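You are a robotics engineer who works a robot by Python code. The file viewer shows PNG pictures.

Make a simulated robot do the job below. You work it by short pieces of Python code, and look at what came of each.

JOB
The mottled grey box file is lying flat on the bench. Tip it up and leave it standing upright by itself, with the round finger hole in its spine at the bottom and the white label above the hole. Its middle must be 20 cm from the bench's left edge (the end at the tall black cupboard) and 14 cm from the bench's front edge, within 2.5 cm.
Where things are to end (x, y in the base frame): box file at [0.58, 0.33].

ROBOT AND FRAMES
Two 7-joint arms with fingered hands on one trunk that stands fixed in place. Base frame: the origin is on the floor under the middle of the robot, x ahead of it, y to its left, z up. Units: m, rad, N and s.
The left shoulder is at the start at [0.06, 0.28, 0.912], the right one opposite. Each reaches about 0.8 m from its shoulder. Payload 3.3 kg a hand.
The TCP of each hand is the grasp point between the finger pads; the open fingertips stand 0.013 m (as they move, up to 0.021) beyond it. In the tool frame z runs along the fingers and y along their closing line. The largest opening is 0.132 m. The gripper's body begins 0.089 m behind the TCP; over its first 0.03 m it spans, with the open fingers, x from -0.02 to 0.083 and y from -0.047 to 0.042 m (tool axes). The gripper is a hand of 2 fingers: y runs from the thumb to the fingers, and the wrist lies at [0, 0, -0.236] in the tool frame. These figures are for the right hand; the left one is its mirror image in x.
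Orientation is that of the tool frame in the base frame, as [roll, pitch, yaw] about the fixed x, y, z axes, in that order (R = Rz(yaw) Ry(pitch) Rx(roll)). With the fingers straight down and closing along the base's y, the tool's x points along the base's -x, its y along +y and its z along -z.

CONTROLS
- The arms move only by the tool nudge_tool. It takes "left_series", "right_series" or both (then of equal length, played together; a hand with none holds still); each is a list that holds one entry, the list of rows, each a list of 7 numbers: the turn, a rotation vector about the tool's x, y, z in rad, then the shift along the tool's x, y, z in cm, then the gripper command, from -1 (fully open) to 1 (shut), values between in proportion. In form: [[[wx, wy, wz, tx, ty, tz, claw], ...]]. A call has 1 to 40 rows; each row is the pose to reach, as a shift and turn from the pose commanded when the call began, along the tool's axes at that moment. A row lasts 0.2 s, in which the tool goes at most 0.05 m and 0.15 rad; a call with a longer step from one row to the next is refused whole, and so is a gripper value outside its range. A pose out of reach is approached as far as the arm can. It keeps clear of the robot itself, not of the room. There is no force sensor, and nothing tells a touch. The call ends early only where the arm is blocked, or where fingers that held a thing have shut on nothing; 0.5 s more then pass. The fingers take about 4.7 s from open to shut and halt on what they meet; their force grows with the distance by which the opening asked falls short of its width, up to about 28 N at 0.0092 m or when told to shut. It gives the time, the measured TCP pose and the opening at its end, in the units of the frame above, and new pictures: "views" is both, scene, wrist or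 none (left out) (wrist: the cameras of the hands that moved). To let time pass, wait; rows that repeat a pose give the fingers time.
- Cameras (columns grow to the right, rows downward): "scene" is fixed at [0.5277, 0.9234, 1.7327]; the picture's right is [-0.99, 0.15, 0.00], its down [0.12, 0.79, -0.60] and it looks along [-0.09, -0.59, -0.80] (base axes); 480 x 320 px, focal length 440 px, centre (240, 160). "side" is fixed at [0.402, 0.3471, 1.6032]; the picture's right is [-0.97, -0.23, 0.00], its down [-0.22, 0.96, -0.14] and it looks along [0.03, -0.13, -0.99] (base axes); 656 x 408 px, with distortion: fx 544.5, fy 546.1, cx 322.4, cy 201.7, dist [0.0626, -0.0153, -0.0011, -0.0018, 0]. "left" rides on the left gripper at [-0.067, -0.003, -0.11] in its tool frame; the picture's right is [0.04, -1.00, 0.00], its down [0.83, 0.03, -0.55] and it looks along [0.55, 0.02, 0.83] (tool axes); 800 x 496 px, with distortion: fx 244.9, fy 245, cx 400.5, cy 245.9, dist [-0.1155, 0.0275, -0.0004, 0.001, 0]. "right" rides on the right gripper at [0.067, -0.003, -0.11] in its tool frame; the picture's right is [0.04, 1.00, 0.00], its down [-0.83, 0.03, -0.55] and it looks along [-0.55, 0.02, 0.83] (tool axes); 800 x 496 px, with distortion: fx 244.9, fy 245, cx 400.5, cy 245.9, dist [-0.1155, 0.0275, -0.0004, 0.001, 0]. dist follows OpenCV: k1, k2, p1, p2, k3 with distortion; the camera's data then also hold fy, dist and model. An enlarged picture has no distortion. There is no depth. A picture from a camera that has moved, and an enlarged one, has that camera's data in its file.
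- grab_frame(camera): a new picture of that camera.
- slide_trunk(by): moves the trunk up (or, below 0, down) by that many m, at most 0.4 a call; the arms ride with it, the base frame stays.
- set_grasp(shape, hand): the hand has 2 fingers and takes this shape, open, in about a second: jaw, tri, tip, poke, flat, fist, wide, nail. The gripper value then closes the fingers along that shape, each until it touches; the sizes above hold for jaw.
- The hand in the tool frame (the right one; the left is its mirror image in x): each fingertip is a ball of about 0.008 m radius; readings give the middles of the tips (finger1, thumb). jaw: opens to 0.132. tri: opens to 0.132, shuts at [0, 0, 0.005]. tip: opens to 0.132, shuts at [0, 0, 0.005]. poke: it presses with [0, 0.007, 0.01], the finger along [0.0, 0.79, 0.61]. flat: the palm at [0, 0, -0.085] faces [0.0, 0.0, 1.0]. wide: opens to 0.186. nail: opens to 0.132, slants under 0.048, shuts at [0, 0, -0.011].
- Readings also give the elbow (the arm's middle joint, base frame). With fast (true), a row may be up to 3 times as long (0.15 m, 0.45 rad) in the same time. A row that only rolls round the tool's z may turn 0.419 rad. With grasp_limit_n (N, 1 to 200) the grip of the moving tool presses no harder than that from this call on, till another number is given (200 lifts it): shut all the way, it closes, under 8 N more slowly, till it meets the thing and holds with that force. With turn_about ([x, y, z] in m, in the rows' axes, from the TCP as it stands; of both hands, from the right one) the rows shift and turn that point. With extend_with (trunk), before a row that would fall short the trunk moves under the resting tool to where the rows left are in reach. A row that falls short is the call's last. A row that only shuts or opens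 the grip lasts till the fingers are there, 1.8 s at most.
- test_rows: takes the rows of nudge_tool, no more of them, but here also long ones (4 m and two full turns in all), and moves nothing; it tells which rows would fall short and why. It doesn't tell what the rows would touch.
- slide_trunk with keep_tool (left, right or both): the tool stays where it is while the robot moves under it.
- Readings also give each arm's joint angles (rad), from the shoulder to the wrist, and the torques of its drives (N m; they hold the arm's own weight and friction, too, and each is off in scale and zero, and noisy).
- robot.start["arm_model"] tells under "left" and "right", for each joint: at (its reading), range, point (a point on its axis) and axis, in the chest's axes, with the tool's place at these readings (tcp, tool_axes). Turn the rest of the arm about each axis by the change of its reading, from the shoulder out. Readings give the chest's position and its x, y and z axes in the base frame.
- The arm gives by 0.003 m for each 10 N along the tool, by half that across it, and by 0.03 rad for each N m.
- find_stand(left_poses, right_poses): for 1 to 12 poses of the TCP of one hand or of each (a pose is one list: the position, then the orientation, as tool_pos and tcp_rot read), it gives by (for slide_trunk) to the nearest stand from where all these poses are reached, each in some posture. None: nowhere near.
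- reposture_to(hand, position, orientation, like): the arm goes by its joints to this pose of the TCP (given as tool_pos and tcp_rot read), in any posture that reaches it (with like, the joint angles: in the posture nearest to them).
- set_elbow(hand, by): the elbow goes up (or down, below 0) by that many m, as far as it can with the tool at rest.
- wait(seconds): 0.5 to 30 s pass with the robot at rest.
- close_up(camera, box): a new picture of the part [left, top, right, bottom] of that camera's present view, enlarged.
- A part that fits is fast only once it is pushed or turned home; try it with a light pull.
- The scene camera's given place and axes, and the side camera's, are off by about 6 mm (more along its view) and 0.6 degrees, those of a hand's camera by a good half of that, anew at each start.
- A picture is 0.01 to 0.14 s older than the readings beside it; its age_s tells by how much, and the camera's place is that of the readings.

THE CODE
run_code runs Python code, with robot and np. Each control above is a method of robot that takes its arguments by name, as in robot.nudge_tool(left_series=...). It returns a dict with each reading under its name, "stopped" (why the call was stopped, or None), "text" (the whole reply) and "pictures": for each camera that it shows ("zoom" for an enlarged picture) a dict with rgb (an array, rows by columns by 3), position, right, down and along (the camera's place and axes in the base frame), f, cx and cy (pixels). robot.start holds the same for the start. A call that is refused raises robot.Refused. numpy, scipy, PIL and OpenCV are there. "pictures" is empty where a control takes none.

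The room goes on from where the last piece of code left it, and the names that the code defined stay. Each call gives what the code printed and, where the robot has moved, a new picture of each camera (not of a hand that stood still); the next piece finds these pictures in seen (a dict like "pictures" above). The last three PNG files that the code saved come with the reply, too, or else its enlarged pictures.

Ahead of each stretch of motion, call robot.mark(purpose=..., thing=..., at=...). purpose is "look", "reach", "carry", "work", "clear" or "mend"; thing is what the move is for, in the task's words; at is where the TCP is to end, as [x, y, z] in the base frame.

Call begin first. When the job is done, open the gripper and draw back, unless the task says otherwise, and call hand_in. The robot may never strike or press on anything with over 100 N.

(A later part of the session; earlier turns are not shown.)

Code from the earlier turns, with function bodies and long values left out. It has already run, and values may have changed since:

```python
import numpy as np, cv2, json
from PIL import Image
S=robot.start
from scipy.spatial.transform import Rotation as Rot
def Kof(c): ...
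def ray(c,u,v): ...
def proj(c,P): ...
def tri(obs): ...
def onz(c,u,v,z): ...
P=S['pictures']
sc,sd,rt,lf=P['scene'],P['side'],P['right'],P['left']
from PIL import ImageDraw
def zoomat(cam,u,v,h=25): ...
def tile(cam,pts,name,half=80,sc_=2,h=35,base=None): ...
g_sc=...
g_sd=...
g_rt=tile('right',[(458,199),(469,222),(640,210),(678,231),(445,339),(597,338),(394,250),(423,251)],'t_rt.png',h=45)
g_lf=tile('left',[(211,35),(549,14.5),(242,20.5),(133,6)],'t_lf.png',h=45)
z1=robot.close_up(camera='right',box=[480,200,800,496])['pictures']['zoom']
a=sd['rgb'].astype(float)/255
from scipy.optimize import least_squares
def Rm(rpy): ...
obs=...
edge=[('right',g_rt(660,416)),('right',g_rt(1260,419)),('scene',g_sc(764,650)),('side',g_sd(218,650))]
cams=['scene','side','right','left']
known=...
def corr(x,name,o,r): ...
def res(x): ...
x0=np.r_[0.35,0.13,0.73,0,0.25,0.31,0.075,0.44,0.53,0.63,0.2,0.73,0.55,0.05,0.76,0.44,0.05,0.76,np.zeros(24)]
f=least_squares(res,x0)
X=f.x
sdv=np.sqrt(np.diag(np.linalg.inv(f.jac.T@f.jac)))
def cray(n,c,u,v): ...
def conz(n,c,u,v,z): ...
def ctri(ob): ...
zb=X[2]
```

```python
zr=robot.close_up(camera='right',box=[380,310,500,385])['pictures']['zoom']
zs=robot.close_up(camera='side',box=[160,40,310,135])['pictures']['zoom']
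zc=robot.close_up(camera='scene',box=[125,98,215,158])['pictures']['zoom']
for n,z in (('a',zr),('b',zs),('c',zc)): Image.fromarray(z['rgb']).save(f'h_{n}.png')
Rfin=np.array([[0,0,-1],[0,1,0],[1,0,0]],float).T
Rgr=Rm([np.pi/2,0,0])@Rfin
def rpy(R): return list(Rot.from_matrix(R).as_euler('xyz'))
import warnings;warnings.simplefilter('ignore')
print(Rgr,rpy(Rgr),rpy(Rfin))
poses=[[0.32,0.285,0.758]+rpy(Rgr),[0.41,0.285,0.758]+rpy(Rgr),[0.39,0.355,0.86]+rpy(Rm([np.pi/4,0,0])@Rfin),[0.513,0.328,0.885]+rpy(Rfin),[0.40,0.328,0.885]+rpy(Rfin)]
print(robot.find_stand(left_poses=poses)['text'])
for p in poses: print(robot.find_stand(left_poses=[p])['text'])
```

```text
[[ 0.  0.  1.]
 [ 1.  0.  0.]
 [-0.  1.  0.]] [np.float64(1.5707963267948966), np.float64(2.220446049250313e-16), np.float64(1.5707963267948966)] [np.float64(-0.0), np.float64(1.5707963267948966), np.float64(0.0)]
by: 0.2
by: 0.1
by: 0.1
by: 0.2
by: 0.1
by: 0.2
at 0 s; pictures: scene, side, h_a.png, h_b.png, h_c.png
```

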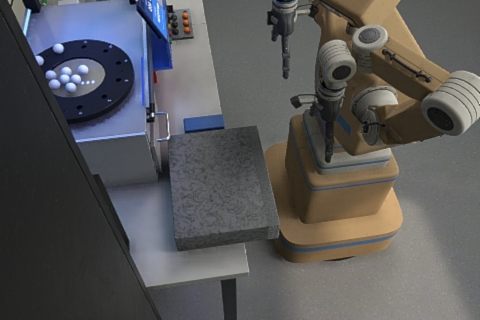

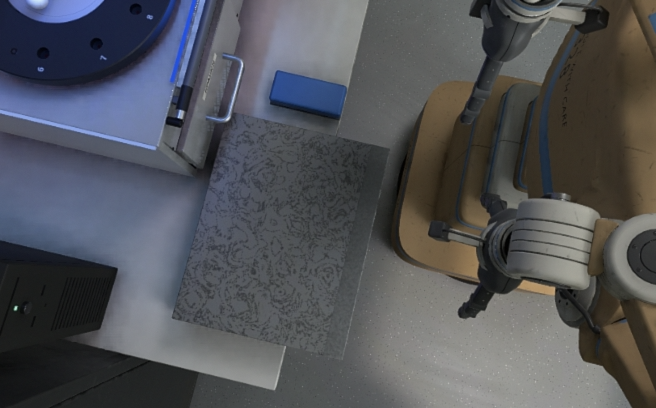

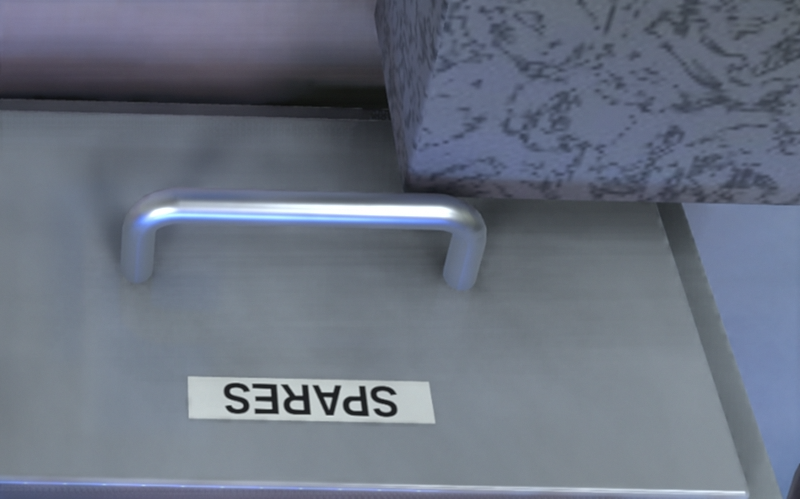

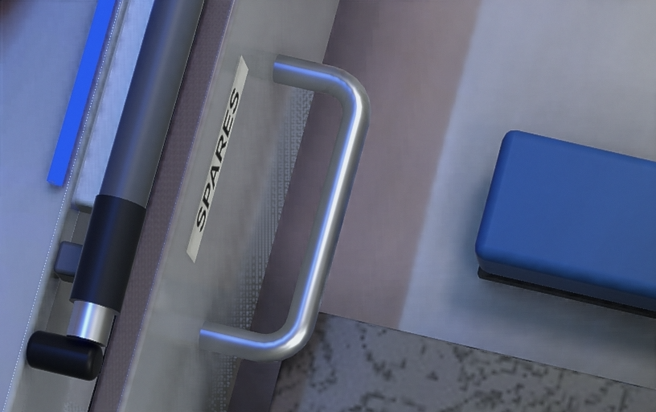

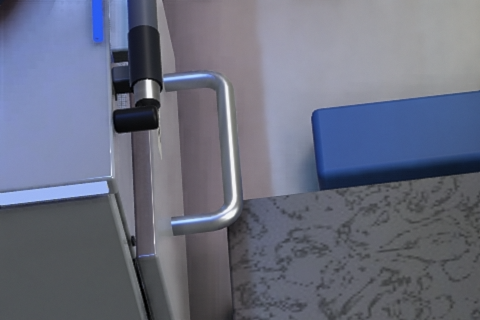

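```python
print('handle foot L',ctri([('right',zr,459,280),('side',zs,201,337),('scene',zc,172,226)]))
print('handle bend L',ctri([('right',zr,464,214),('side',zs,291,340),('scene',zc,229,215)]))
print('handle foot R',ctri([('right',zr,136,273),('side',zs,275,69)]))
AM=S['arm_model']['left']
at=np.array(AM['at']);rng=np.array(AM['range']);pt=np.array(AM['point']);ax=np.array(AM['axis']);ax/=np.linalg.norm(ax,axis=1)[:,None]
def fk(q,cp,cR):
    R=np.eye(3);t=np.zeros(3);pts=[]
    for i in range(7):
        pts.append(R@pt[i]+t)
        Ri=Rot.from_rotvec(ax[i]*(q[i]-at[i])).as_matrix()
        t=t+R@(pt[i]-Ri@pt[i]);R=R@Ri
    p=R@np.array(AM['tcp'])+t;Rt=R@np.array(AM['tool_axes']).T
    return cp+cR@p,cR@Rt,np.array(pts)@cR.T+cp
cp0=np.array(S['chest position']);cR0=np.array(S['chest axes']).T
print(fk(at,cp0,cR0))
def ik(p,R,cp,cR,q0,w=0.003):
    def r(q):
        a,B,_=fk(q,cp,cR);return np.r_[a-p,0.3*Rot.from_matrix(B@R.T).as_rotvec(),w*(q-q0)]
    f=least_squares(r,np.clip(q0,rng[:,0]+1e-3,rng[:,1]-1e-3),bounds=(rng[:,0],rng[:,1]))
    return f.x,np.linalg.norm(f.fun[:6])
rs=np.random.RandomState(0)
for dz in (0.15,0.2,0.25,0.3):
  cp=np.array([0,0,cp0[2]+dz]);cR=np.eye(3)
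  print('dz',dz)
  for p in poses:
    sols=[]
    for k in range(14):
        q,e=ik(np.array(p[:3]),Rm(p[3:]),cp,cR,rs.uniform(rng[:,0],rng[:,1]),w=0.001)
        if e<0.002: sols.append((np.min(np.minimum(q-rng[:,0],rng[:,1]-q)),q))
    sols.sort(key=lambda s:-s[0])
    for m,q in sols[:2]: print(p[:3],round(m,2),q.round(2),fk(q,cp,cR)[2][3])
```

```text
handle foot L (array([0.6308, 0.1485, 0.8027]), [0.001, 0.0007, 0.0005])
handle bend L (array([0.6009, 0.1439, 0.8012]), [0.0008, 0.0013, 0.0007])
handle foot R (array([0.631 , 0.0487, 0.8031]), [0.0006, 0.0006])
(array([0.2185, 0.2655, 0.8949]), array([[-1.    , -0.0003,  0.0022],
       [-0.0004,  1.    ,  0.0003],
       [-0.0022,  0.0002, -1.    ]]), array([[0.0608, 0.2131, 0.9129],
       [0.0608, 0.2792, 0.9129],
       [0.0526, 0.332 , 0.982 ],
       [0.0492, 0.4376, 1.1586],
       [0.1509, 0.2654, 1.154 ],
       [0.218 , 0.2655, 1.1312],
       [0.2181, 0.2655, 1.0763]]))
dz 0.15
[0.32, 0.285, 0.758] 0.38 [-0.63  0.55 -0.63  2.13  0.82  0.17  0.18] [-0.1147  0.4165  0.8447]
[0.32, 0.285, 0.758] 0.36 [-0.77  0.29 -0.28  2.15  0.41  0.21  0.1 ] [-0.158   0.3547  0.8449]
[0.41, 0.285, 0.758] 0.5 [-0.45  0.3  -0.3   2.01  0.4   0.02  0.15] [-0.079   0.3565  0.8015]
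[0.41, 0.285, 0.758] 0.5 [-0.45  0.28 -0.29  2.01  0.38  0.02  0.14] [-0.0805  0.3529  0.8011]
[0.39, 0.355, 0.86] 0.13 [-0.03  1.15 -1.16  2.38  1.29 -0.27  1.16] [0.0249 0.5341 0.9243]
[0.39, 0.355, 0.86] 0.13 [-0.09  1.14 -1.08  2.38  1.25 -0.27  1.16] [0.0176 0.5327 0.9216]
[0.513, 0.328, 0.885] 0.38 [-0.05  0.45 -0.16  2.13  0.21 -0.5   1.91] [0.0315 0.4012 0.8015]
[0.513, 0.328, 0.885] 0.38 [-0.07  0.32 -0.03  2.13  0.06 -0.5   1.86] [0.0276 0.3689 0.7886]
[0.4, 0.328, 0.885] 0.04 [-0.48  0.59 -0.21  2.47  0.5  -0.41  1.8 ] [-0.0722  0.4364  0.837 ]
[0.4, 0.328, 0.885] 0.03 [-0.06  1.02 -1.    2.48  1.21 -0.38  1.76] [0.0222 0.5148 0.8941]
dz 0.2
[0.32, 0.285, 0.758] 0.48 [-0.68  0.32 -0.37  1.92  0.51  0.34  0.19] [-0.1369  0.3598  0.8815]
[0.32, 0.285, 0.758] 0.43 [-0.72  0.16 -0.16  1.93  0.24  0.36  0.1 ] [-0.1522  0.3207  0.8818]
[0.41, 0.285, 0.758] 0.74 [-0.31  0.45 -0.61  1.77  0.72  0.12  0.33] [-0.0414  0.3899  0.8525]
[0.41, 0.285, 0.758] 0.57 [-0.43  0.17 -0.19  1.8   0.25  0.2   0.13] [-0.0779  0.324   0.8437]
[0.39, 0.355, 0.86] 0.3 [-0.59  0.56 -0.15  2.21  0.43 -0.09  1.15] [-0.0989  0.4297  0.8945]
[0.39, 0.355, 0.86] 0.29 [-0.61  0.36  0.04  2.22  0.17 -0.08  1.1 ] [-0.1138  0.3837  0.877 ]
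[0.513, 0.328, 0.885] 0.55 [ 0.23  0.86 -0.95  1.96  0.85 -0.43  2.15] [0.0818 0.4841 0.9187]
[0.513, 0.328, 0.885] 0.52 [-0.06  0.55 -0.36  1.99  0.41 -0.34  1.96] [0.0293 0.4231 0.8626]
[0.4, 0.328, 0.885] 0.22 [-0.04  0.98 -1.11  2.29  1.22 -0.26  1.89] [0.0227 0.5076 0.9347]
[0.4, 0.328, 0.885] 0.22 [-0.07  0.98 -1.07  2.29  1.2  -0.26  1.89] [0.0188 0.5065 0.9332]
dz 0.25
[0.32, 0.285, 0.758] 0.62 [-0.49  0.41 -0.66  1.63  0.84  0.4   0.41] [-0.0911  0.3788  0.9139]
[0.32, 0.285, 0.758] 0.52 [-0.63  0.14 -0.19  1.69  0.27  0.51  0.14] [-0.1305  0.3158  0.9168]
[0.41, 0.285, 0.758] 0.69 [-0.31  0.29 -0.46  1.53  0.55  0.33  0.33] [-0.0437  0.3504  0.8897]
[0.41, 0.285, 0.758] 0.0 [-0.19 -0.4   0.77  1.48 -0.86  0.23 -0.47] [-0.0148  0.1847  0.8915]
[0.39, 0.355, 0.86] 0.52 [-0.42  0.77 -0.59  2.    0.83  0.01  1.27] [-0.0502  0.4699  0.9557]
[0.39, 0.355, 0.86] 0.51 [-0.45  0.72 -0.51  2.    0.76  0.03  1.25] [-0.0599  0.4615  0.9517]
[0.513, 0.328, 0.885] 0.7 [-0.05  0.55 -0.46  1.82  0.49 -0.18  2.  ] [0.0304 0.4196 0.9107]
[0.513, 0.328, 0.885] 0.57 [ 0.23  0.79 -1.02  1.78  0.89 -0.29  2.21] [0.082  0.469  0.9543]
[0.4, 0.328, 0.885] 0.38 [-0.54  0.22  0.02  2.13  0.1  -0.03  1.77] [-0.105   0.3428  0.9086]
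[0.4, 0.328, 0.885] 0.14 [ 0.1   0.94 -1.35  2.07  1.33 -0.2   2.03] [0.0426 0.4981 0.9749]
dz 0.3
[0.32, 0.285, 0.758] 0.58 [-0.49  0.18 -0.33  1.38  0.48  0.65  0.3 ] [-0.0947  0.3213  0.9497]
[0.32, 0.285, 0.758] 0.45 [-0.53  0.05 -0.08  1.41  0.12  0.69  0.08] [-0.1049  0.2923  0.9511]
[0.41, 0.285, 0.758] 0.58 [-0.24  0.17 -0.37  1.23  0.47  0.54  0.33] [-0.0245  0.3197  0.93  ]
[0.41, 0.285, 0.758] 0.53 [-0.1   0.31 -0.82  1.12  0.93  0.38  0.68] [0.0092 0.3489 0.9328]
[0.39, 0.355, 0.86] 0.63 [-0.52  0.24  0.03  1.82  0.09  0.26  1.04] [-0.0982  0.3494  0.9573]
[0.39, 0.355, 0.86] 0.31 [-0.12  0.82 -1.08  1.72  1.16  0.02  1.47] [0.004  0.4747 0.9999]
[0.513, 0.328, 0.885] 0.81 [-0.08  0.41 -0.37  1.62  0.39  0.02  1.96] [0.0235 0.3856 0.9445]
[0.513, 0.328, 0.885] 0.72 [-0.1   0.32 -0.23  1.63  0.26  0.04  1.88] [0.016  0.3655 0.9373]
[0.4, 0.328, 0.885] 0.59 [-0.51  0.28 -0.1   1.93  0.22  0.14  1.8 ] [-0.0939  0.3563  0.9573]
[0.4, 0.328, 0.885] 0.39 [-0.49 -0.01  0.23  1.93 -0.21  0.14  1.64] [-0.0942  0.2815  0.9461]
at 0 s; pictures: none, as the robot has not moved
```

```python
robot.mark(purpose="reach",thing="box file",at=[0.41,0.287,0.758])
r=robot.slide_trunk(by=0.26)
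print(r['text'])
```

```text
time_s: 3.5
left_tool_pos: [0.2217, 0.2684, 1.1512]
left_tcp_rot: [-3.139, 0.001, -3.14]
left_finger_gap: 0.1318
left_shape: jaw
left_fingertips: [[0.0002, 0.0734, 0.0051], [-0.0003, -0.0752, 0.0049]]
left_joint angles: [0.063, 2.553, 0.833, 2.26, -1.056, 1.155, -1.658]
left_joint torques: [4.6, 2.39, 1.7, -4.18, 0.04, -0.11, 0.05]
left_elbow: [0.0349, 0.4227, 1.4329]
right_tool_pos: [0.2805, 0.0416, 1.2204]
right_tcp_rot: [-3.141, -0.001, -3.141]
right_finger_gap: 0.132
right_shape: jaw
right_fingertips: [[-0.0004, 0.0741, 0.0056], [0.0002, -0.0738, 0.0047]]
right_joint angles: [2.684, -0.325, -2.339, 0.935, 1.127, 1.73, -2.747]
right_joint torques: [9.78, 9.86, 1.04, -3.37, 0.1, 0.18, 0.0]
right_elbow: [0.1714, -0.1684, 1.4066]
trunk travel left (down, up): [-0.457, 0.304]
chest position: [0.0093, 0.0019, 1.1776]
chest axes: [[0.9995, 0.0, -0.0331], [0.0, 1.0, -0.0017], [0.0331, 0.0017, 0.9994]]
at 4 s; pictures: scene, right, left, side
```

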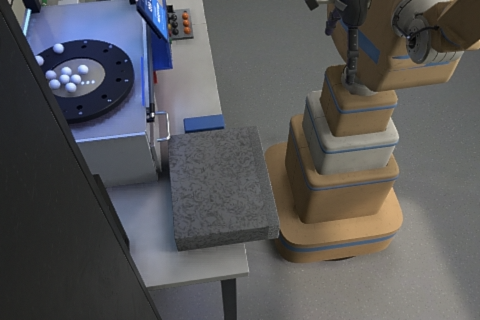

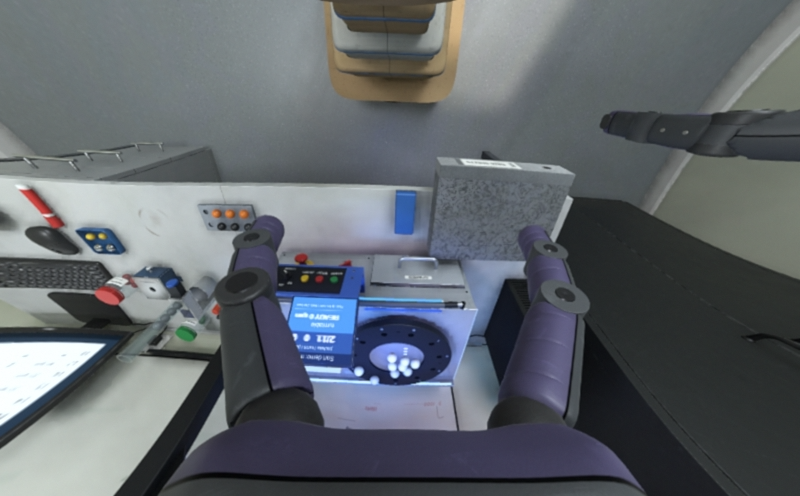

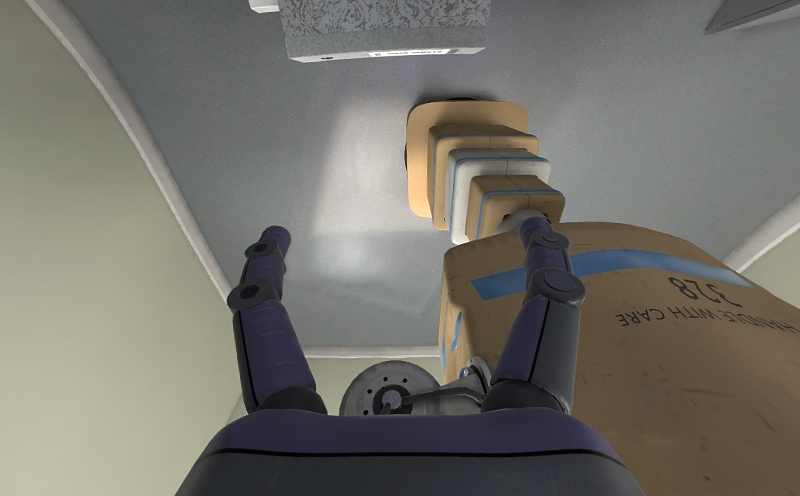

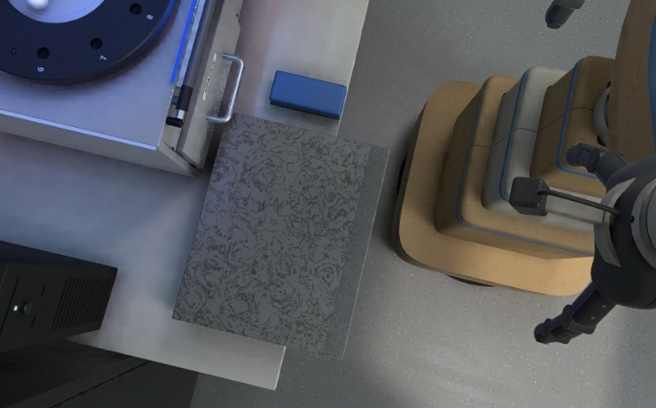

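```python
from scipy.spatial.transform import Slerp
cur=r
def pose(r): return np.array(r['left_tool_pos']),Rm(r['left_tcp_rot'])
def rows_from(p0,R0,path):
    out=[]
    for p,R,g in path:
        out.append([float(v) for v in np.r_[Rot.from_matrix(R0.T@R).as_rotvec(),100*R0.T@(np.array(p)-p0),g]])
    return out
def steps(p0,R0,path):
    a=[];pp,RR=p0,R0
    for p,R,g in path:
        a.append((np.linalg.norm(p-pp),Rot.from_matrix(RR.T@R).magnitude()));pp,RR=p,R
    return np.array(a).max(0)
p0,R0=pose(cur);cp=np.array(cur['chest position']);cR=np.array(cur['chest axes']).T;q0=np.array(cur['left_joint angles'])
ppre=np.array([0.305,0.282,0.758])
qe,e=ik(ppre,Rgr,cp,cR,np.array([-0.5,0.4,-0.4,1.65,0.55,0.5,0.3]));print(qe,e)
print('joint-linear')
for s in np.linspace(0,1,11):
    a,B,pts=fk(q0+s*(qe-q0),cp,cR);print(round(s,1),a,B[:,2],B[:,1],pts[3])
N=24;sl=Slerp([0,1],Rot.from_matrix([R0,Rgr]))
c1=np.array([0.33,0.30,1.03]);c2=np.array([0.27,0.30,0.80])
path=[]
for i in range(1,N+1):
    t=i/N;s=0.5*t+0.5*(3*t*t-2*t**3)
    p=(1-s)**3*p0+3*(1-s)**2*s*c1+3*(1-s)*s*s*c2+s**3*ppre
    path.append((p,sl(s**1.5).as_matrix(),-1))
print(steps(p0,R0,path));q=q0
for p,R,g in path:
    q,e=ik(p,R,cp,cR,q,w=0.01);print(p,q.round(2),round(e,4))
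print(robot.test_rows(left_series=[rows_from(p0,R0,path)])['text'])
```

```text
[-0.5824  0.271  -0.436   1.6172  0.6045  0.5493  0.2956] 8.104653808998715e-06
joint-linear
0.0 [0.2182 0.2671 1.1547] [ 0.0052 -0.002  -0.9999] [-0.0006  1.     -0.002 ] [0.0369 0.4249 1.4318]
0.1 [0.2484 0.2481 1.1497] [-0.0158 -0.336  -0.9417] [-0.1889  0.9259 -0.3271] [0.0545 0.4803 1.3895]
0.2 [0.2823 0.239  1.1481] [ 0.0003 -0.6271 -0.7789] [-0.411   0.7101 -0.5717] [0.0651 0.5247 1.3341]
0.3 [0.319 0.243 1.143] [ 0.068  -0.8371 -0.5428] [-0.6302  0.3858 -0.6738] [0.0669 0.5554 1.2694]
0.4 [0.3551 0.2599 1.1268] [ 0.1902 -0.9415 -0.2783] [-0.7993  0.0161 -0.6008] [0.0588 0.5705 1.2   ]
0.5 [0.3853 0.2854 1.0935] [ 0.3562 -0.9338 -0.0343] [-0.8752 -0.3205 -0.3625] [0.0412 0.569  1.1308]
0.6 [0.4036 0.3122 1.0413] [ 0.5439 -0.8261  0.1475] [-0.8343 -0.5513 -0.0111] [0.0152 0.551  1.0665]
0.7 [0.4051 0.3316 0.9731] [ 0.7254 -0.645   0.2405] [-0.6826 -0.6282  0.3736] [-0.0168  0.5175  1.0114]
0.8 [0.3875 0.3357 0.8963] [ 0.8735 -0.4249  0.2377] [-0.4554 -0.5401  0.7077] [-0.0518  0.4704  0.9691]
0.9 [0.3525 0.3196 0.8211] [ 0.9682 -0.2004  0.1498] [-0.2082 -0.313   0.9266] [-0.0861  0.4124  0.9418]
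1.0 [0.305 0.282 0.758] [ 1.  0. -0.] [ 0. -0.  1.] [-0.1159  0.347   0.9307]
[0.0249 0.128 ]
[0.229  0.2706 1.1425] [ 0.02  2.55  0.81  2.27 -1.04  1.1  -1.66] 0.0
[0.2371 0.273  1.1316] [-0.01  2.55  0.8   2.28 -1.03  1.04 -1.66] 0.0
[0.2456 0.2757 1.1185] [-0.05  2.55  0.8   2.31 -1.02  0.97 -1.66] 0.0
[0.254  0.2785 1.1032] [-0.08  2.56  0.79  2.34 -1.    0.89 -1.65] 0.0001
[0.2619 0.2812 1.0858] [-0.13  2.57  0.79  2.38 -0.98  0.8  -1.64] 0.0001
[0.2691 0.2839 1.0664] [-0.2   2.57  0.82  2.44 -1.    0.68 -1.62] 0.0001
[0.2753 0.2863 1.0452] [-0.3   2.57  0.89  2.5  -1.04  0.55 -1.59] 0.0002
[0.2805 0.2885 1.0225] [-0.46  2.57  1.    2.51 -1.15  0.44 -1.58] 0.0099
[0.2846 0.2904 0.9988] [-0.7   2.57  1.16  2.51 -1.34  0.32 -1.58] 0.0234
[0.2876 0.2919 0.9743] [-0.88  2.57  1.24  2.51 -1.47  0.18 -1.6 ] 0.038
[0.2896 0.2931 0.9495] [-0.97  2.57  1.17  2.51 -1.47 -0.01 -1.65] 0.0545
[0.2908 0.2938 0.9249] [-1.07  2.57  1.08  2.51 -1.47 -0.23 -1.7 ] 0.0707
[0.2915 0.2941 0.901 ] [-1.15  2.57  0.98  2.51 -1.47 -0.46 -1.74] 0.0855
[0.2918 0.2941 0.8781] [-1.15  2.57  0.76  2.51 -1.32 -0.74 -1.86] 0.1016
[0.2919 0.2937 0.8567] [-1.15  2.57  0.07  2.51  0.06 -1.35 -3.  ] 0.0992
[0.2921 0.2929 0.8371] [-1.15  2.57  0.1   2.51 -0.04 -1.38 -3.  ] 0.1085
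[0.2925 0.2919 0.8196] [-1.15  2.57  0.14  2.51 -0.14 -1.41 -3.  ] 0.1251
[0.2932 0.2906 0.8044] [-1.15  2.57  0.18  2.51 -0.24 -1.43 -3.  ] 0.1452
[0.2944 0.2892 0.7914] [-1.15  2.57  0.22  2.51 -0.34 -1.46 -3.  ] 0.1662
[0.296  0.2877 0.7808] [-1.15  2.57  0.25  2.51 -0.43 -1.48 -3.  ] 0.1865
[0.298  0.2861 0.7724] [-1.15  2.57  0.28  2.51 -0.51 -1.51 -3.  ] 0.2051
[0.3003 0.2846 0.7659] [-1.15  2.57  0.3   2.51 -0.59 -1.53 -3.  ] 0.2216
[0.3027 0.2832 0.7612] [-1.15  2.57  0.32  2.51 -0.66 -1.55 -3.  ] 0.2355
[0.305 0.282 0.758] [-1.15  2.57  0.34  2.51 -0.72 -1.58 -3.  ] 0.2468
left hand would fall short: row 8, 9, 10, 11, 12, 13, 14, 15, 16, 17, 18, 19, 20, 21, 22, 23, 24 (row 8: joint 2, 4 at its end (1 is at the shoulder); short by 0.019 m and 0.07 rad; another posture of the arm reaches the last pose; with extend_with the robot looks for a place from which the rows are in reach)
left fingertips at the last pose, as now bent (base frame): [[0.307, 0.281, 0.834], [0.307, 0.282, 0.685]]
at 4 s; pictures: scene, side
```

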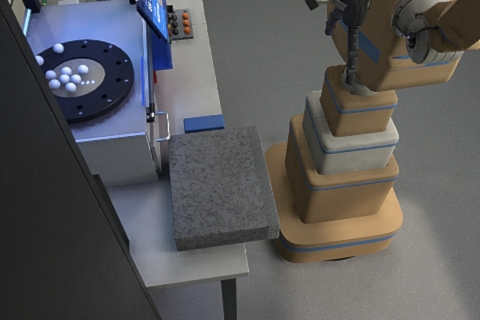

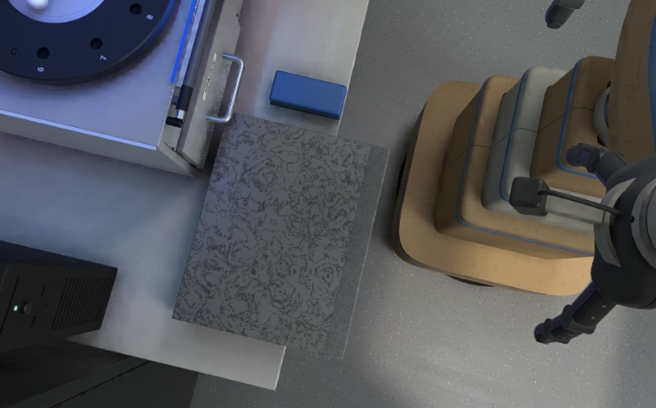

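```python
def qpath(w,s):
    return q0+s*(qe-q0)+w[:7]*np.sin(np.pi*s)+w[7:14]*np.sin(2*np.pi*s)
ss=np.linspace(0,1,26)
def cost(w):
    out=list(0.25*w[:7])+list(0.5*w[7:]);prev=None
    for s in ss:
        q=qpath(w,s);a,B,pts=fk(q,cp,cR)
        for t in ([0,0.083,0.013],[0,-0.083,0.013]):
            f_=a+B@t
            d=np.hypot(max(0.351-f_[0],0),max(f_[2]-0.793,0))-min(max(f_[0]-0.351,0),max(0.793-f_[2],0))
            out.append(40*max(0,0.032+0.05*(1-s)-d))
        out+=list(5*np.maximum(0,0.15*np.sin(np.pi*s)**0.5-np.minimum(q-rng[:,0],rng[:,1]-q)) if 0<s<1 else np.zeros(7))
        if prev is not None:
            out+=list(6*(a-prev[0]))+list(1.0*Rot.from_matrix(prev[1].T@B).as_rotvec())
        prev=(a,B)
    return np.array(out)
w=least_squares(cost,np.zeros(14)).x
N=26;path=[]
for i in range(1,N+1):
    t=i/N;s=0.6*t+0.4*(3*t*t-2*t**3)
    q=qpath(w,s);a,B,pts=fk(q,cp,cR);a=a+(1-s)*(p0-fk(q0,cp,cR)[0])
    path.append((a,B,-1));print(a,B[:,2].round(2),q.round(2),(a+B@[0,-0.083,0.013]).round(3),pts[3].round(2))
print(steps(p0,R0,path))
print(robot.test_rows(left_series=[rows_from(p0,R0,path)])['text'])
ext=path+[(np.array([0.41,0.282,0.758]),Rgr,-1),(np.array([0.385,0.282,0.758]),Rgr,-1),(np.array([0.385,0.355,0.863]),Rm([np.pi/4,0,0])@Rfin,-1),(np.array([0.45,0.33,0.90]),Rfin,-1),(np.array([0.512,0.327,0.886]),Rfin,-1),(np.array([0.39,0.327,0.886]),Rfin,-1)]
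print(robot.test_rows(left_series=[rows_from(p0,R0,ext)])['text'])
```

```text
[0.2244 0.2679 1.1425] [-0.04 -0.07 -1.  ] [ 0.03  2.51  0.79  2.25 -1.02  1.15 -1.62] [0.229 0.184 1.135] [0.05 0.44 1.42]
[0.2272 0.2673 1.1324] [-0.1  -0.14 -0.99] [-0.01  2.47  0.73  2.23 -0.99  1.15 -1.57] [0.237 0.184 1.13 ] [0.06 0.45 1.42]
[0.2299 0.2668 1.1209] [-0.15 -0.22 -0.96] [-0.06  2.41  0.67  2.22 -0.95  1.14 -1.51] [0.246 0.184 1.124] [0.07 0.46 1.4 ]
[0.2322 0.2661 1.1081] [-0.21 -0.31 -0.93] [-0.11  2.35  0.61  2.2  -0.9   1.14 -1.45] [0.256 0.186 1.115] [0.08 0.48 1.39]
[0.2342 0.2653 1.0942] [-0.26 -0.4  -0.88] [-0.16  2.29  0.54  2.18 -0.85  1.14 -1.39] [0.266 0.188 1.105] [0.09 0.49 1.37]
[0.2357 0.2643 1.0794] [-0.3  -0.5  -0.81] [-0.21  2.21  0.47  2.16 -0.8   1.14 -1.32] [0.276 0.192 1.093] [0.1  0.51 1.35]
[0.2368 0.2632 1.0638] [-0.32 -0.61 -0.73] [-0.27  2.13  0.39  2.14 -0.74  1.13 -1.25] [0.287 0.197 1.079] [0.1  0.52 1.33]
[0.2375 0.262  1.0475] [-0.33 -0.71 -0.63] [-0.33  2.04  0.32  2.11 -0.67  1.13 -1.17] [0.296 0.204 1.062] [0.1  0.54 1.3 ]
[0.238  0.261  1.0308] [-0.31 -0.8  -0.51] [-0.39  1.94  0.24  2.08 -0.6   1.14 -1.09] [0.305 0.211 1.042] [0.1  0.55 1.27]
[0.2383 0.2605 1.0134] [-0.26 -0.88 -0.39] [-0.44  1.83  0.17  2.05 -0.52  1.14 -1.  ] [0.312 0.221 1.021] [0.09 0.56 1.24]
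[0.2384 0.2606 0.9955] [-0.19 -0.94 -0.27] [-0.5   1.72  0.1   2.01 -0.44  1.14 -0.92] [0.317 0.231 0.997] [0.07 0.57 1.2 ]
[0.2385 0.2612 0.9768] [-0.09 -0.98 -0.15] [-0.55  1.6   0.03  1.98 -0.36  1.13 -0.83] [0.32  0.242 0.97 ] [0.05 0.57 1.17]
[0.2385 0.2623 0.9575] [ 0.03 -1.   -0.05] [-0.6   1.47 -0.03  1.94 -0.27  1.13 -0.73] [0.321 0.253 0.943] [0.03 0.57 1.14]
[0.2387 0.2636 0.9379] [ 0.16 -0.99  0.04] [-0.63  1.35 -0.09  1.91 -0.18  1.11 -0.64] [0.319 0.263 0.914] [0.01 0.56 1.11]
[0.2396 0.2649 0.9181] [ 0.3  -0.95  0.1 ] [-0.66  1.22 -0.14  1.87 -0.1   1.1  -0.55] [0.317 0.272 0.885] [-0.02  0.55  1.08]
[0.2416 0.2662 0.8986] [ 0.43 -0.89  0.15] [-0.69  1.1  -0.19  1.84 -0.01  1.07 -0.45] [0.314 0.28  0.857] [-0.04  0.54  1.06]
[0.2451 0.2675 0.8796] [ 0.56 -0.81  0.17] [-0.7   0.98 -0.23  1.81  0.07  1.03 -0.36] [0.311 0.286 0.831] [-0.06  0.52  1.03]
[0.2502 0.2689 0.8615] [ 0.67 -0.72  0.18] [-0.7   0.87 -0.27  1.78  0.15  0.99 -0.27] [0.309 0.291 0.805] [-0.08  0.5   1.02]
[0.257  0.2708 0.8445] [ 0.76 -0.63  0.18] [-0.7   0.77 -0.3   1.75  0.22  0.94 -0.18] [0.308 0.294 0.782] [-0.1   0.48  1.  ]
[0.2648 0.2729 0.8285] [ 0.84 -0.52  0.17] [-0.69  0.68 -0.33  1.72  0.29  0.88 -0.1 ] [0.308 0.296 0.761] [-0.11  0.46  0.99]
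[0.2732 0.2754 0.8138] [ 0.9  -0.42  0.15] [-0.67  0.59 -0.35  1.7   0.36  0.82 -0.02] [0.31  0.297 0.741] [-0.11  0.43  0.97]
[0.2815 0.2778 0.8002] [ 0.94 -0.32  0.12] [-0.66  0.51 -0.38  1.68  0.42  0.76  0.05] [0.312 0.296 0.724] [-0.12  0.41  0.96]
[0.2891 0.28   0.7879] [ 0.97 -0.23  0.09] [-0.64  0.44 -0.39  1.66  0.47  0.7   0.12] [0.314 0.295 0.709] [-0.12  0.4   0.95]
[0.2957 0.2815 0.7767] [ 0.99 -0.14  0.06] [-0.62  0.38 -0.41  1.64  0.52  0.65  0.19] [0.315 0.291 0.696] [-0.12  0.38  0.94]
[0.301  0.2822 0.7667] [ 1.   -0.07  0.03] [-0.6   0.32 -0.42  1.63  0.57  0.6   0.24] [0.317 0.287 0.684] [-0.12  0.36  0.94]
[0.305 0.282 0.758] [ 1.  0. -0.] [-0.58  0.27 -0.44  1.62  0.6   0.55  0.3 ] [0.318 0.282 0.675] [-0.12  0.35  0.93]
[0.0198 0.2089]
left hand would fall short: row 19, 20, 21, 22, 23, 24, 25, 26 (row 19: joint 3, 4 at its end (1 is at the shoulder); short by 0.009 m and 2.88 rad; another posture of the arm reaches the last pose; with extend_with the robot looks for a place from which the rows are in reach)
left fingertips at the last pose, as now bent (base frame): [[0.307, 0.281, 0.834], [0.307, 0.282, 0.685]]
left hand would fall short: row 19, 20, 21, 22, 23, 24, 25, 26, 27, 28, 29, 30, 31, 32 (row 19: joint 3, 4 at its end (1 is at the shoulder); short by 0.009 m and 2.88 rad; another posture of the arm reaches the last pose; with extend_with the robot looks for a place from which the rows are in reach)
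left fingertips at the last pose, as now bent (base frame): [[0.392, 0.4, 0.889], [0.392, 0.251, 0.888]]
at 4 s; pictures: scene, side
```

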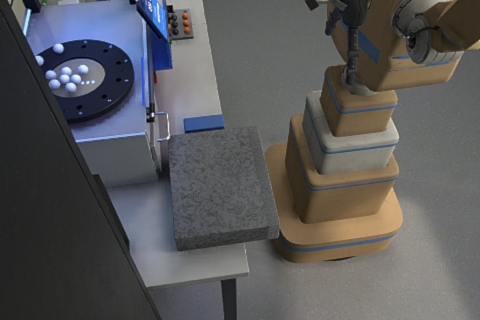

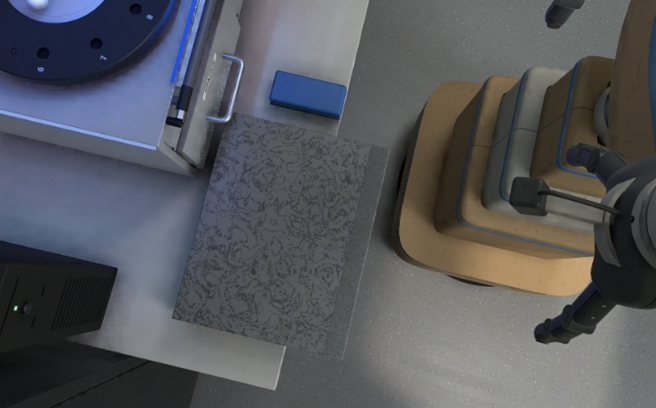

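```python
hand=np.array([[0,0.083,0.013],[0,-0.083,0.013],[0,0.083,-0.04],[0,-0.083,-0.04],[-0.085,0,-0.1],[0,0.047,-0.1],[0,-0.047,-0.1],[0,0.04,-0.2],[0,-0.04,-0.2]])
def dbox(Q,lo=np.array([0.351,0.128,0.722]),hi=np.array([0.603,0.446,0.793])):
    return np.linalg.norm(np.maximum(0,np.maximum(lo-Q,Q-hi)),axis=-1).min()
def evalq(q1):
    a1=fk(q1,cp,cR)[0];a0=fk(q0,cp,cR)[0];u=(a1-a0)/np.linalg.norm(a1-a0);dv=0;db=9;dr=9
    for s in np.linspace(0,1,41):
        a,B,pts=fk(q0+s*(q1-q0),cp,cR);Q=a+hand@B.T
        dv=max(dv,np.linalg.norm(np.cross(u,a-a0)));db=min(db,dbox(Q));dr=min(dr,dbox(Q,np.array([0.2,-0.04,1.2]),np.array([0.31,0.125,1.5])))
    return round(dv,3),round(db,3),round(dr,3)
for p,R in [([0.22,0.282,0.76],Rgr),([0.24,0.282,0.78],Rgr),([0.26,0.282,0.80],Rgr),([0.24,0.282,0.80],Rgr),([0.26,0.282,0.80],Rm([0,0,-0.35])@Rgr),([0.26,0.282,0.78],Rm([0,0.25,-0.2])@Rgr),([0.25,0.282,0.78],Rm([0,0.15,-0.1])@Rgr),path[18][:2],path[20][:2]]:
    q1,e=ik(np.array(p),R,cp,cR,np.array([-0.7,0.4,-0.3,1.65,0.45,0.6,0.2]));print(p,q1.round(2),round(e,4),evalq(q1))
```

```text
[0.22, 0.282, 0.76] [-0.82  0.2  -0.33  1.64  0.52  0.77  0.25] 0.0 (np.float64(0.144), np.float64(0.007), np.float64(0.05))
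[0.24, 0.282, 0.78] [-0.82  0.24 -0.35  1.75  0.52  0.66  0.22] 0.0 (np.float64(0.13), np.float64(0.006), np.float64(0.053))
[0.26, 0.282, 0.8] [-0.81  0.27 -0.35  1.86  0.51  0.56  0.19] 0.0 (np.float64(0.119), np.float64(0.007), np.float64(0.057))
[0.24, 0.282, 0.8] [-0.86  0.27 -0.36  1.85  0.53  0.61  0.2 ] 0.0 (np.float64(0.117), np.float64(0.015), np.float64(0.058))
[0.26, 0.282, 0.8] [-0.8   0.57 -0.3   1.82  0.34  0.64  0.35] 0.0 (np.float64(0.108), np.float64(0.005), np.float64(0.058))
[0.26, 0.282, 0.78] [-0.87  0.52 -0.31  2.03  0.38  0.23  0.25] 0.0 (np.float64(0.117), np.float64(0.005), np.float64(0.059))
[0.25, 0.282, 0.78] [-0.86  0.39 -0.34  1.93  0.45  0.41  0.21] 0.0 (np.float64(0.121), np.float64(0.005), np.float64(0.058))
[0.257  0.2708 0.8445] [-0.66  0.82 -0.42  1.74  0.38  0.93 -0.11] 0.0 (np.float64(0.092), np.float64(0.026), np.float64(0.058))
[0.2732 0.2754 0.8138] [-0.66  0.61 -0.39  1.69  0.41  0.82  0.  ] 0.0 (np.float64(0.112), np.float64(0.0), np.float64(0.056))
at 4 s; pictures: none, as the robot has not moved
```

```python
for p,R in [path[14][:2],path[15][:2],path[16][:2],path[17][:2],([0.27,0.282,0.88],Rgr),([0.26,0.282,0.88],Rm([0,0,-0.5])@Rgr),([0.26,0.282,0.88],Rm([0,-0.25,-0.4])@Rgr),([0.26,0.282,0.87],Rm([0,-0.3,0])@Rgr),([0.26,0.282,0.87],Rm([0,-0.3,-0.3])@Rgr)]:
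    q1,e=ik(np.array(p),R,cp,cR,np.array([-0.7,0.7,-0.25,1.85,0.3,0.8,0.0]));print(p,q1.round(2),round(e,4),evalq(q1))
```

```text
[0.2396 0.2649 0.9181] [-0.58  1.3  -0.35  1.86  0.13  1.1  -0.45] 0.0 (np.float64(0.051), np.float64(0.099), np.float64(0.059))
[0.2416 0.2662 0.8986] [-0.62  1.17 -0.36  1.83  0.19  1.07 -0.36] 0.0 (np.float64(0.06), np.float64(0.074), np.float64(0.059))
[0.2451 0.2675 0.8796] [-0.66  1.04 -0.35  1.8   0.23  1.03 -0.29] 0.0 (np.float64(0.07), np.float64(0.055), np.float64(0.058))
[0.2502 0.2689 0.8615] [-0.67  0.91 -0.35  1.77  0.25  0.99 -0.22] 0.0 (np.float64(0.079), np.float64(0.041), np.float64(0.058))
[0.27, 0.282, 0.88] [-0.93  0.34 -0.34  2.23  0.5   0.35  0.07] 0.0 (np.float64(0.095), np.float64(0.051), np.float64(0.059))
[0.26, 0.282, 0.88] [-1.    0.79 -0.12  2.13  0.29  0.54  0.42] 0.0 (np.float64(0.081), np.float64(0.059), np.float64(0.059))
[0.26, 0.282, 0.88] [-0.84  0.56 -0.2   1.91  0.3   0.83  0.37] 0.0 (np.float64(0.077), np.float64(0.051), np.float64(0.058))
[0.26, 0.282, 0.87] [-0.8   0.2  -0.28  1.86  0.45  0.84  0.18] 0.0 (np.float64(0.09), np.float64(0.041), np.float64(0.052))
[0.26, 0.282, 0.87] [-0.8   0.44 -0.22  1.84  0.32  0.89  0.32] 0.0 (np.float64(0.084), np.float64(0.042), np.float64(0.058))
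at 4 s; pictures: none, as the robot has not moved
```

```python
pw=np.array([0.26,0.282,0.89]);Rw=Rm([0,-0.15,-0.45])@Rgr
q1,e=ik(pw,Rw,cp,cR,np.array([-0.7,0.7,-0.3,1.85,0.35,0.8,0.0]));print(q1,e,evalq(q1))
robot.mark(purpose="reach",thing="box file",at=[0.41,0.282,0.758])
cur=robot.reposture_to(hand='left',position=[float(v) for v in pw],orientation=[float(v) for v in rpy(Rw)],like=[float(v) for v in q1])
print(cur['text'])
```

```text
[-0.9185  0.6996 -0.1978  2.0445  0.3542  0.6919  0.4094] 2.8551846803092828e-05 (np.float64(0.077), np.float64(0.06), np.float64(0.058))
Traceback (most recent call last):
  File "code14", line 5, in <module>
    cur=robot.reposture_to(hand='left',position=[float(v) for v in pw],orientation=[float(v) for v in rpy(Rw)],like=[float(v) for v in q1])
Refused: it found no way there; nothing moved
at 4 s; pictures: scene, side
```

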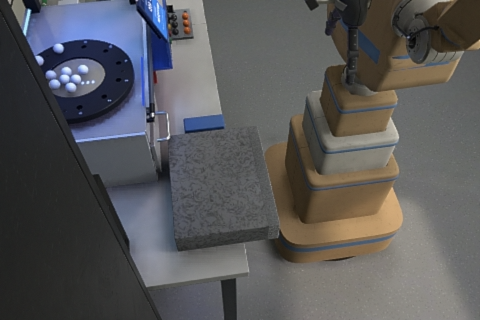

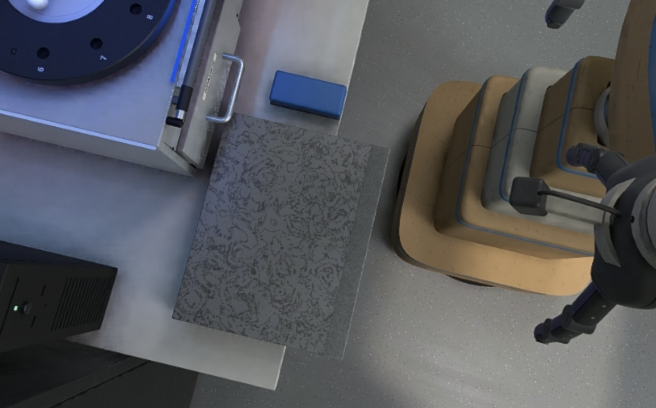

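```python
def mkpath(w,N=26):
    path=[]
    for i in range(1,N+1):
        t=i/N;s=0.6*t+0.4*(3*t*t-2*t**3)
        q=qpath(w,s);a,B,pts=fk(q,cp,cR);a=a+(1-s)*(p0-fk(q0,cp,cR)[0]);path.append((a,B,-1))
    return path
def T(path): return robot.test_rows(left_series=[rows_from(p0,R0,path)])['text'].split('\n')[0]
print(w.round(2))
print('lin',T(mkpath(np.zeros(14))))
print('half',T(mkpath(w/2)))
print('wp',T([(pw,Rw,-1)]))
print(robot.find_stand(left_poses=[[float(v) for v in list(pw)+rpy(Rw)]])['text'])
print(robot.find_stand(left_poses=[[float(v) for v in list(ppre)+rpy(Rgr)]])['text'])
for name,wp in {
 'fwd':[([0.40,0.28,1.05],Rm([0,0.8,0])@Rfin),([0.45,0.28,0.95],Rm([0,0.1,0])@Rfin),([0.3,0.28,0.85],Rm([0.8,0,0])@Rfin)],
 'side':[([0.28,0.32,1.05],Rm([-0.8,0,0])@R0),([0.28,0.32,0.93],Rm([0,0,-1.2])@Rm([0.3,0,0])@Rfin@Rm([0,0,0])),],
 'side2':[([0.28,0.40,1.05],Rm([-0.6,0,0])@R0),([0.28,0.40,0.88],Rm([0,0,-0.9])@Rm([0,0.4,0])@Rm([0.5,0,0])@Rfin)],
 'down':[([0.34,0.36,1.0],R0),([0.27,0.38,0.80],Rm([0,1.0,0])@Rm([0.3,0,0])@Rfin)],
 }.items():
    print(name,T([(np.array(p),R,-1) for p,R in wp]+[(ppre,Rgr,-1)]))
```

```text
[-0.34  0.06 -0.23  0.   -0.05  0.28 -0.05  0.04  0.07  0.01  0.02 -0.04 -0.06 -0.01]
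lin left hand would fall short: row 16, 17, 18, 19, 20, 21, 22, 23, 24, 25, 26 (row 16: joint 1 at its end (1 is at the shoulder); short by 0.028 m and 0.175 rad; another posture of the arm reaches the last pose; with extend_with the robot looks for a place from which the rows are in reach)
half left hand would fall short: row 15, 16, 17, 18, 19, 20, 21, 22, 23, 24, 25, 26 (row 15: joint 1 at its end (1 is at the shoulder); short by 0.019 m and 0.157 rad; another posture of the arm reaches the last pose; with extend_with the robot looks for a place from which the rows are in reach)
wp left hand would fall short: row 1 (row 1: joint 2, 4 at its end (1 is at the shoulder); short by 0.232 m and 2.129 rad; another posture of the arm reaches the last pose; with extend_with the robot looks for a place from which the rows are in reach)
by: 0.0
by: 0.0
fwd left hand would fall short: row 1, 2, 3, 4 (row 1: joint 2, 4 at its end (1 is at the shoulder); short by 0.068 m and 0.262 rad; another posture of the arm reaches the last pose; with extend_with the robot looks for a place from which the rows are in reach)
side left hand would fall short: row 2, 3 (row 2: joint 1, 7 at its end (1 is at the shoulder); short by 0.071 m and 1.117 rad; another posture of the arm reaches the last pose; with extend_with the robot looks for a place from which the rows are in reach)
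side2 left hand would fall short: row 2, 3 (row 2: joint 2, 7 at its end (1 is at the shoulder); short by 0.092 m and 0.96 rad; another posture of the arm reaches the last pose; with extend_with the robot looks for a place from which the rows are in reach)
down left hand would fall short: row 2, 3 (row 2: joint 4 at its end (1 is at the shoulder); short by 0.105 m and 0.314 rad; another posture of the arm reaches the last pose; with extend_with the robot looks for a place from which the rows are in reach)
at 4 s; pictures: scene, side
```

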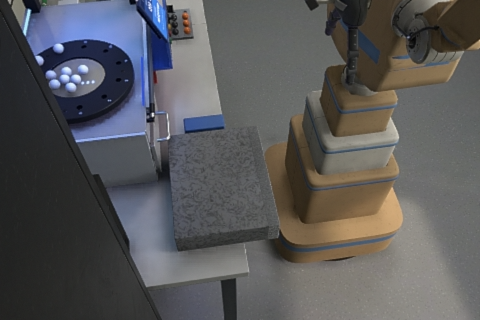

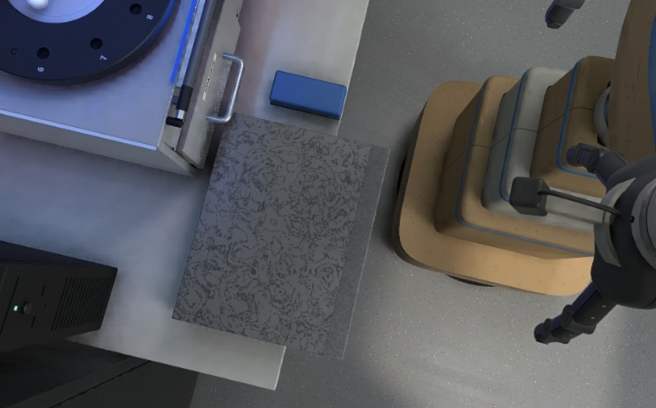

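```python
def rod(a,t):
    K=np.array([[0,-a[2],a[1]],[a[2],0,-a[0]],[-a[1],a[0],0]]);return np.eye(3)+np.sin(t)*K+(1-np.cos(t))*K@K
tcp0=np.array(AM['tcp']);TA=np.array(AM['tool_axes']).T
def fkj(q):
    R=cR.copy();t=cp.copy();pts=[];axs=[]
    for i in range(7):
        pts.append(R@pt[i]+t);axs.append(R@ax[i])
        Ri=rod(ax[i],q[i]-at[i]);t=t+R@(pt[i]-Ri@pt[i]);R=R@Ri
    p=R@tcp0+t;pts=np.array(pts);axs=np.array(axs)
    return p,R@TA,np.vstack([np.cross(axs,p-pts).T,axs.T]),pts
def track(path,q,sub=3):
    Q=[];q=q.copy()
    for p,R,g in path:
        for k in range(sub+1):
            a,B,J,_=fkj(q);e=np.r_[p-a,Rot.from_matrix(R@B.T).as_rotvec()]/max(sub-k,1)
            q=q+J.T@np.linalg.solve(J@J.T+1e-5*np.eye(6),e)
        Q.append(q.copy())
    return np.array(Q)
for nm,ww in (('lin',w*0),('half',w/2),('full',w)):
    print(nm);print(track(mkpath(ww),q0)[1::2].round(2))
```

```text
lin
[[-0.    2.42  0.8   2.22 -1.    1.1  -1.57]
 [-0.07  2.25  0.76  2.18 -0.94  1.06 -1.45]
 [-0.16  2.07  0.73  2.12 -0.85  1.02 -1.32]
 [-0.27  1.87  0.71  2.07 -0.74  0.97 -1.17]
 [-0.42  1.69  0.66  2.01 -0.55  0.93 -0.99]
 [-0.58  1.56  0.55  1.96 -0.22  0.89 -0.75]
 [-0.84  1.66  0.24  1.88  0.58  0.8  -0.33]
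 [-1.63  1.86  0.5   1.73  1.27  0.56  0.06]
 [-2.11  2.05  0.67  1.58  1.61  0.3   0.3 ]
 [-2.44  2.22  0.8   1.46  1.78  0.08  0.47]
 [-2.67  2.39  0.91  1.36  1.86 -0.08  0.61]
 [-2.83  2.54  1.    1.29  1.9  -0.2   0.71]
 [-2.94  2.66  1.07  1.24  1.92 -0.27  0.8 ]]
half
[[-0.03  2.43  0.78  2.23 -1.01  1.12 -1.57]
 [-0.12  2.29  0.72  2.18 -0.96  1.09 -1.47]
 [-0.23  2.11  0.67  2.13 -0.89  1.07 -1.34]
 [-0.37  1.92  0.62  2.08 -0.8   1.04 -1.2 ]
 [-0.54  1.72  0.57  2.02 -0.63  1.02 -1.03]
 [-0.74  1.58  0.47  1.96 -0.28  1.01 -0.79]
 [-1.25  1.71  0.33  1.87  0.67  0.93 -0.3 ]
 [-2.    1.91  0.62  1.71  1.33  0.7   0.08]
 [-2.42  2.09  0.79  1.56  1.63  0.44  0.31]
 [-2.67  2.25  0.93  1.45  1.76  0.23  0.47]
 [-2.83  2.4   1.04  1.37  1.82  0.05  0.6 ]
 [-2.93  2.53  1.13  1.32  1.84 -0.08  0.7 ]
 [-3.    2.63  1.21  1.28  1.84 -0.18  0.79]]
full
[[-0.05  2.45  0.76  2.23 -1.03  1.13 -1.58]
 [-0.17  2.32  0.69  2.19 -0.99  1.12 -1.48]
 [-0.3   2.16  0.61  2.14 -0.94  1.11 -1.36]
 [-0.46  1.96  0.54  2.09 -0.86  1.11 -1.23]
 [-0.65  1.75  0.47  2.03 -0.72  1.12 -1.08]
 [-0.9   1.6   0.38  1.97 -0.37  1.14 -0.83]
 [-1.63  1.74  0.43  1.87  0.72  1.08 -0.27]
 [-2.37  1.94  0.75  1.69  1.39  0.85  0.13]
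 [-2.72  2.13  0.93  1.54  1.65  0.6   0.34]
 [-2.9   2.29  1.06  1.45  1.74  0.38  0.48]
 [-3.    2.42  1.18  1.38  1.76  0.19  0.59]
 [-3.05  2.52  1.28  1.35  1.76  0.04  0.69]
 [-3.07  2.61  1.36  1.32  1.75 -0.08  0.77]]
at 4 s; pictures: none, as the robot has not moved
```

```python
import time
def qp(v,s):
    return q0+s*(v[:7]-q0)+v[7:14]*np.sin(np.pi*s)+v[14:21]*np.sin(2*np.pi*s)+v[21:28]*np.sin(3*np.pi*s)
ss=np.linspace(0,1,31)
def logR(R): return 0.5*np.array([R[2,1]-R[1,2],R[0,2]-R[2,0],R[1,0]-R[0,1]])
def cost2(v):
    out=list(0.2*v[7:14])+list(0.4*v[14:21])+list(0.8*v[21:])+list(0.5*(v[:7]-qe));prev=None
    for s in ss:
        q=qp(v,s);a,B,J,pts=fkj(q);dq=(qp(v,s+1e-3)-q)/1e-3
        out+=list(1.5*(dq-J.T@np.linalg.solve(J@J.T+1e-8*np.eye(6),J@dq)))
        out.append(30*max(0,0.05-np.linalg.svd(J,compute_uv=False)[-1]))
        Q=a+hand@B.T
        for f_ in Q[:5]:
            d=np.hypot(max(0.351-f_[0],0),max(f_[2]-0.793,0))-min(max(f_[0]-0.351,0),max(0.793-f_[2],0))
            out.append(40*max(0,0.032+0.06*(1-s)-d))
        out.append(40*max(0,Q[:,0].max()-0.5))
        out.append(40*max(0,0.06-dbox(Q,np.array([0.2,-0.04,1.2]),np.array([0.31,0.125,1.5]))))
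        out.append(40*max(0,0.06-dbox(Q,np.array([-0.15,-0.18,0.85]),np.array([0.14,0.18,1.4]))))
        out+=list(5*np.maximum(0,0.25*min(1,4*s)-np.minimum(q-rng[:,0],rng[:,1]-q)))
        if prev is not None: out+=list(6*(a-prev[0]))+list(1.5*logR(prev[1].T@B))
        prev=(a,B)
    out+=list(200*(a-ppre))+list(60*logR(B@Rgr.T))
    return np.array(out)
sols=[];t0=time.time()
for k,b in enumerate([[0,0,0,0,0,0,0],[0.8,0,-0.8,0,0,0,0],[0,0,0,0,-0.8,0,0],[0.5,0,-0.8,0,0.8,0,0],[0,0,0.8,0,-0.8,0,0]]):
    v0=np.r_[qe,b,np.zeros(14)]
    f=least_squares(cost2,v0,max_nfev=35);sols.append((f.cost,f.x));print(k,round(f.cost,2),f.x[:14].round(2),round(time.time()-t0))
```

```text
0 0.89 [-0.66  0.01 -0.    1.65  0.01  0.61  0.01 -0.54  0.16 -0.02  0.13  0.16  0.06  0.22] 6
1 1.42 [-0.64  0.11 -0.17  1.65  0.24  0.6   0.12 -0.02  0.19 -0.9  -0.06 -0.34 -0.22 -0.73] 14
2 0.88 [-0.65  0.05 -0.07  1.65  0.1   0.6   0.05 -0.53  0.12 -0.03  0.23  0.18 -0.14  0.25] 23
3 1.4 [-0.62  0.19 -0.3   1.63  0.42  0.58  0.21  0.    0.14 -1.02 -0.17 -0.24  0.01 -1.16] 31
4 0.88 [-0.65  0.05 -0.07  1.65  0.1   0.6   0.05 -0.53  0.12 -0.03  0.23  0.18 -0.14  0.25] 40
at 4 s; pictures: none, as the robot has not moved
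```

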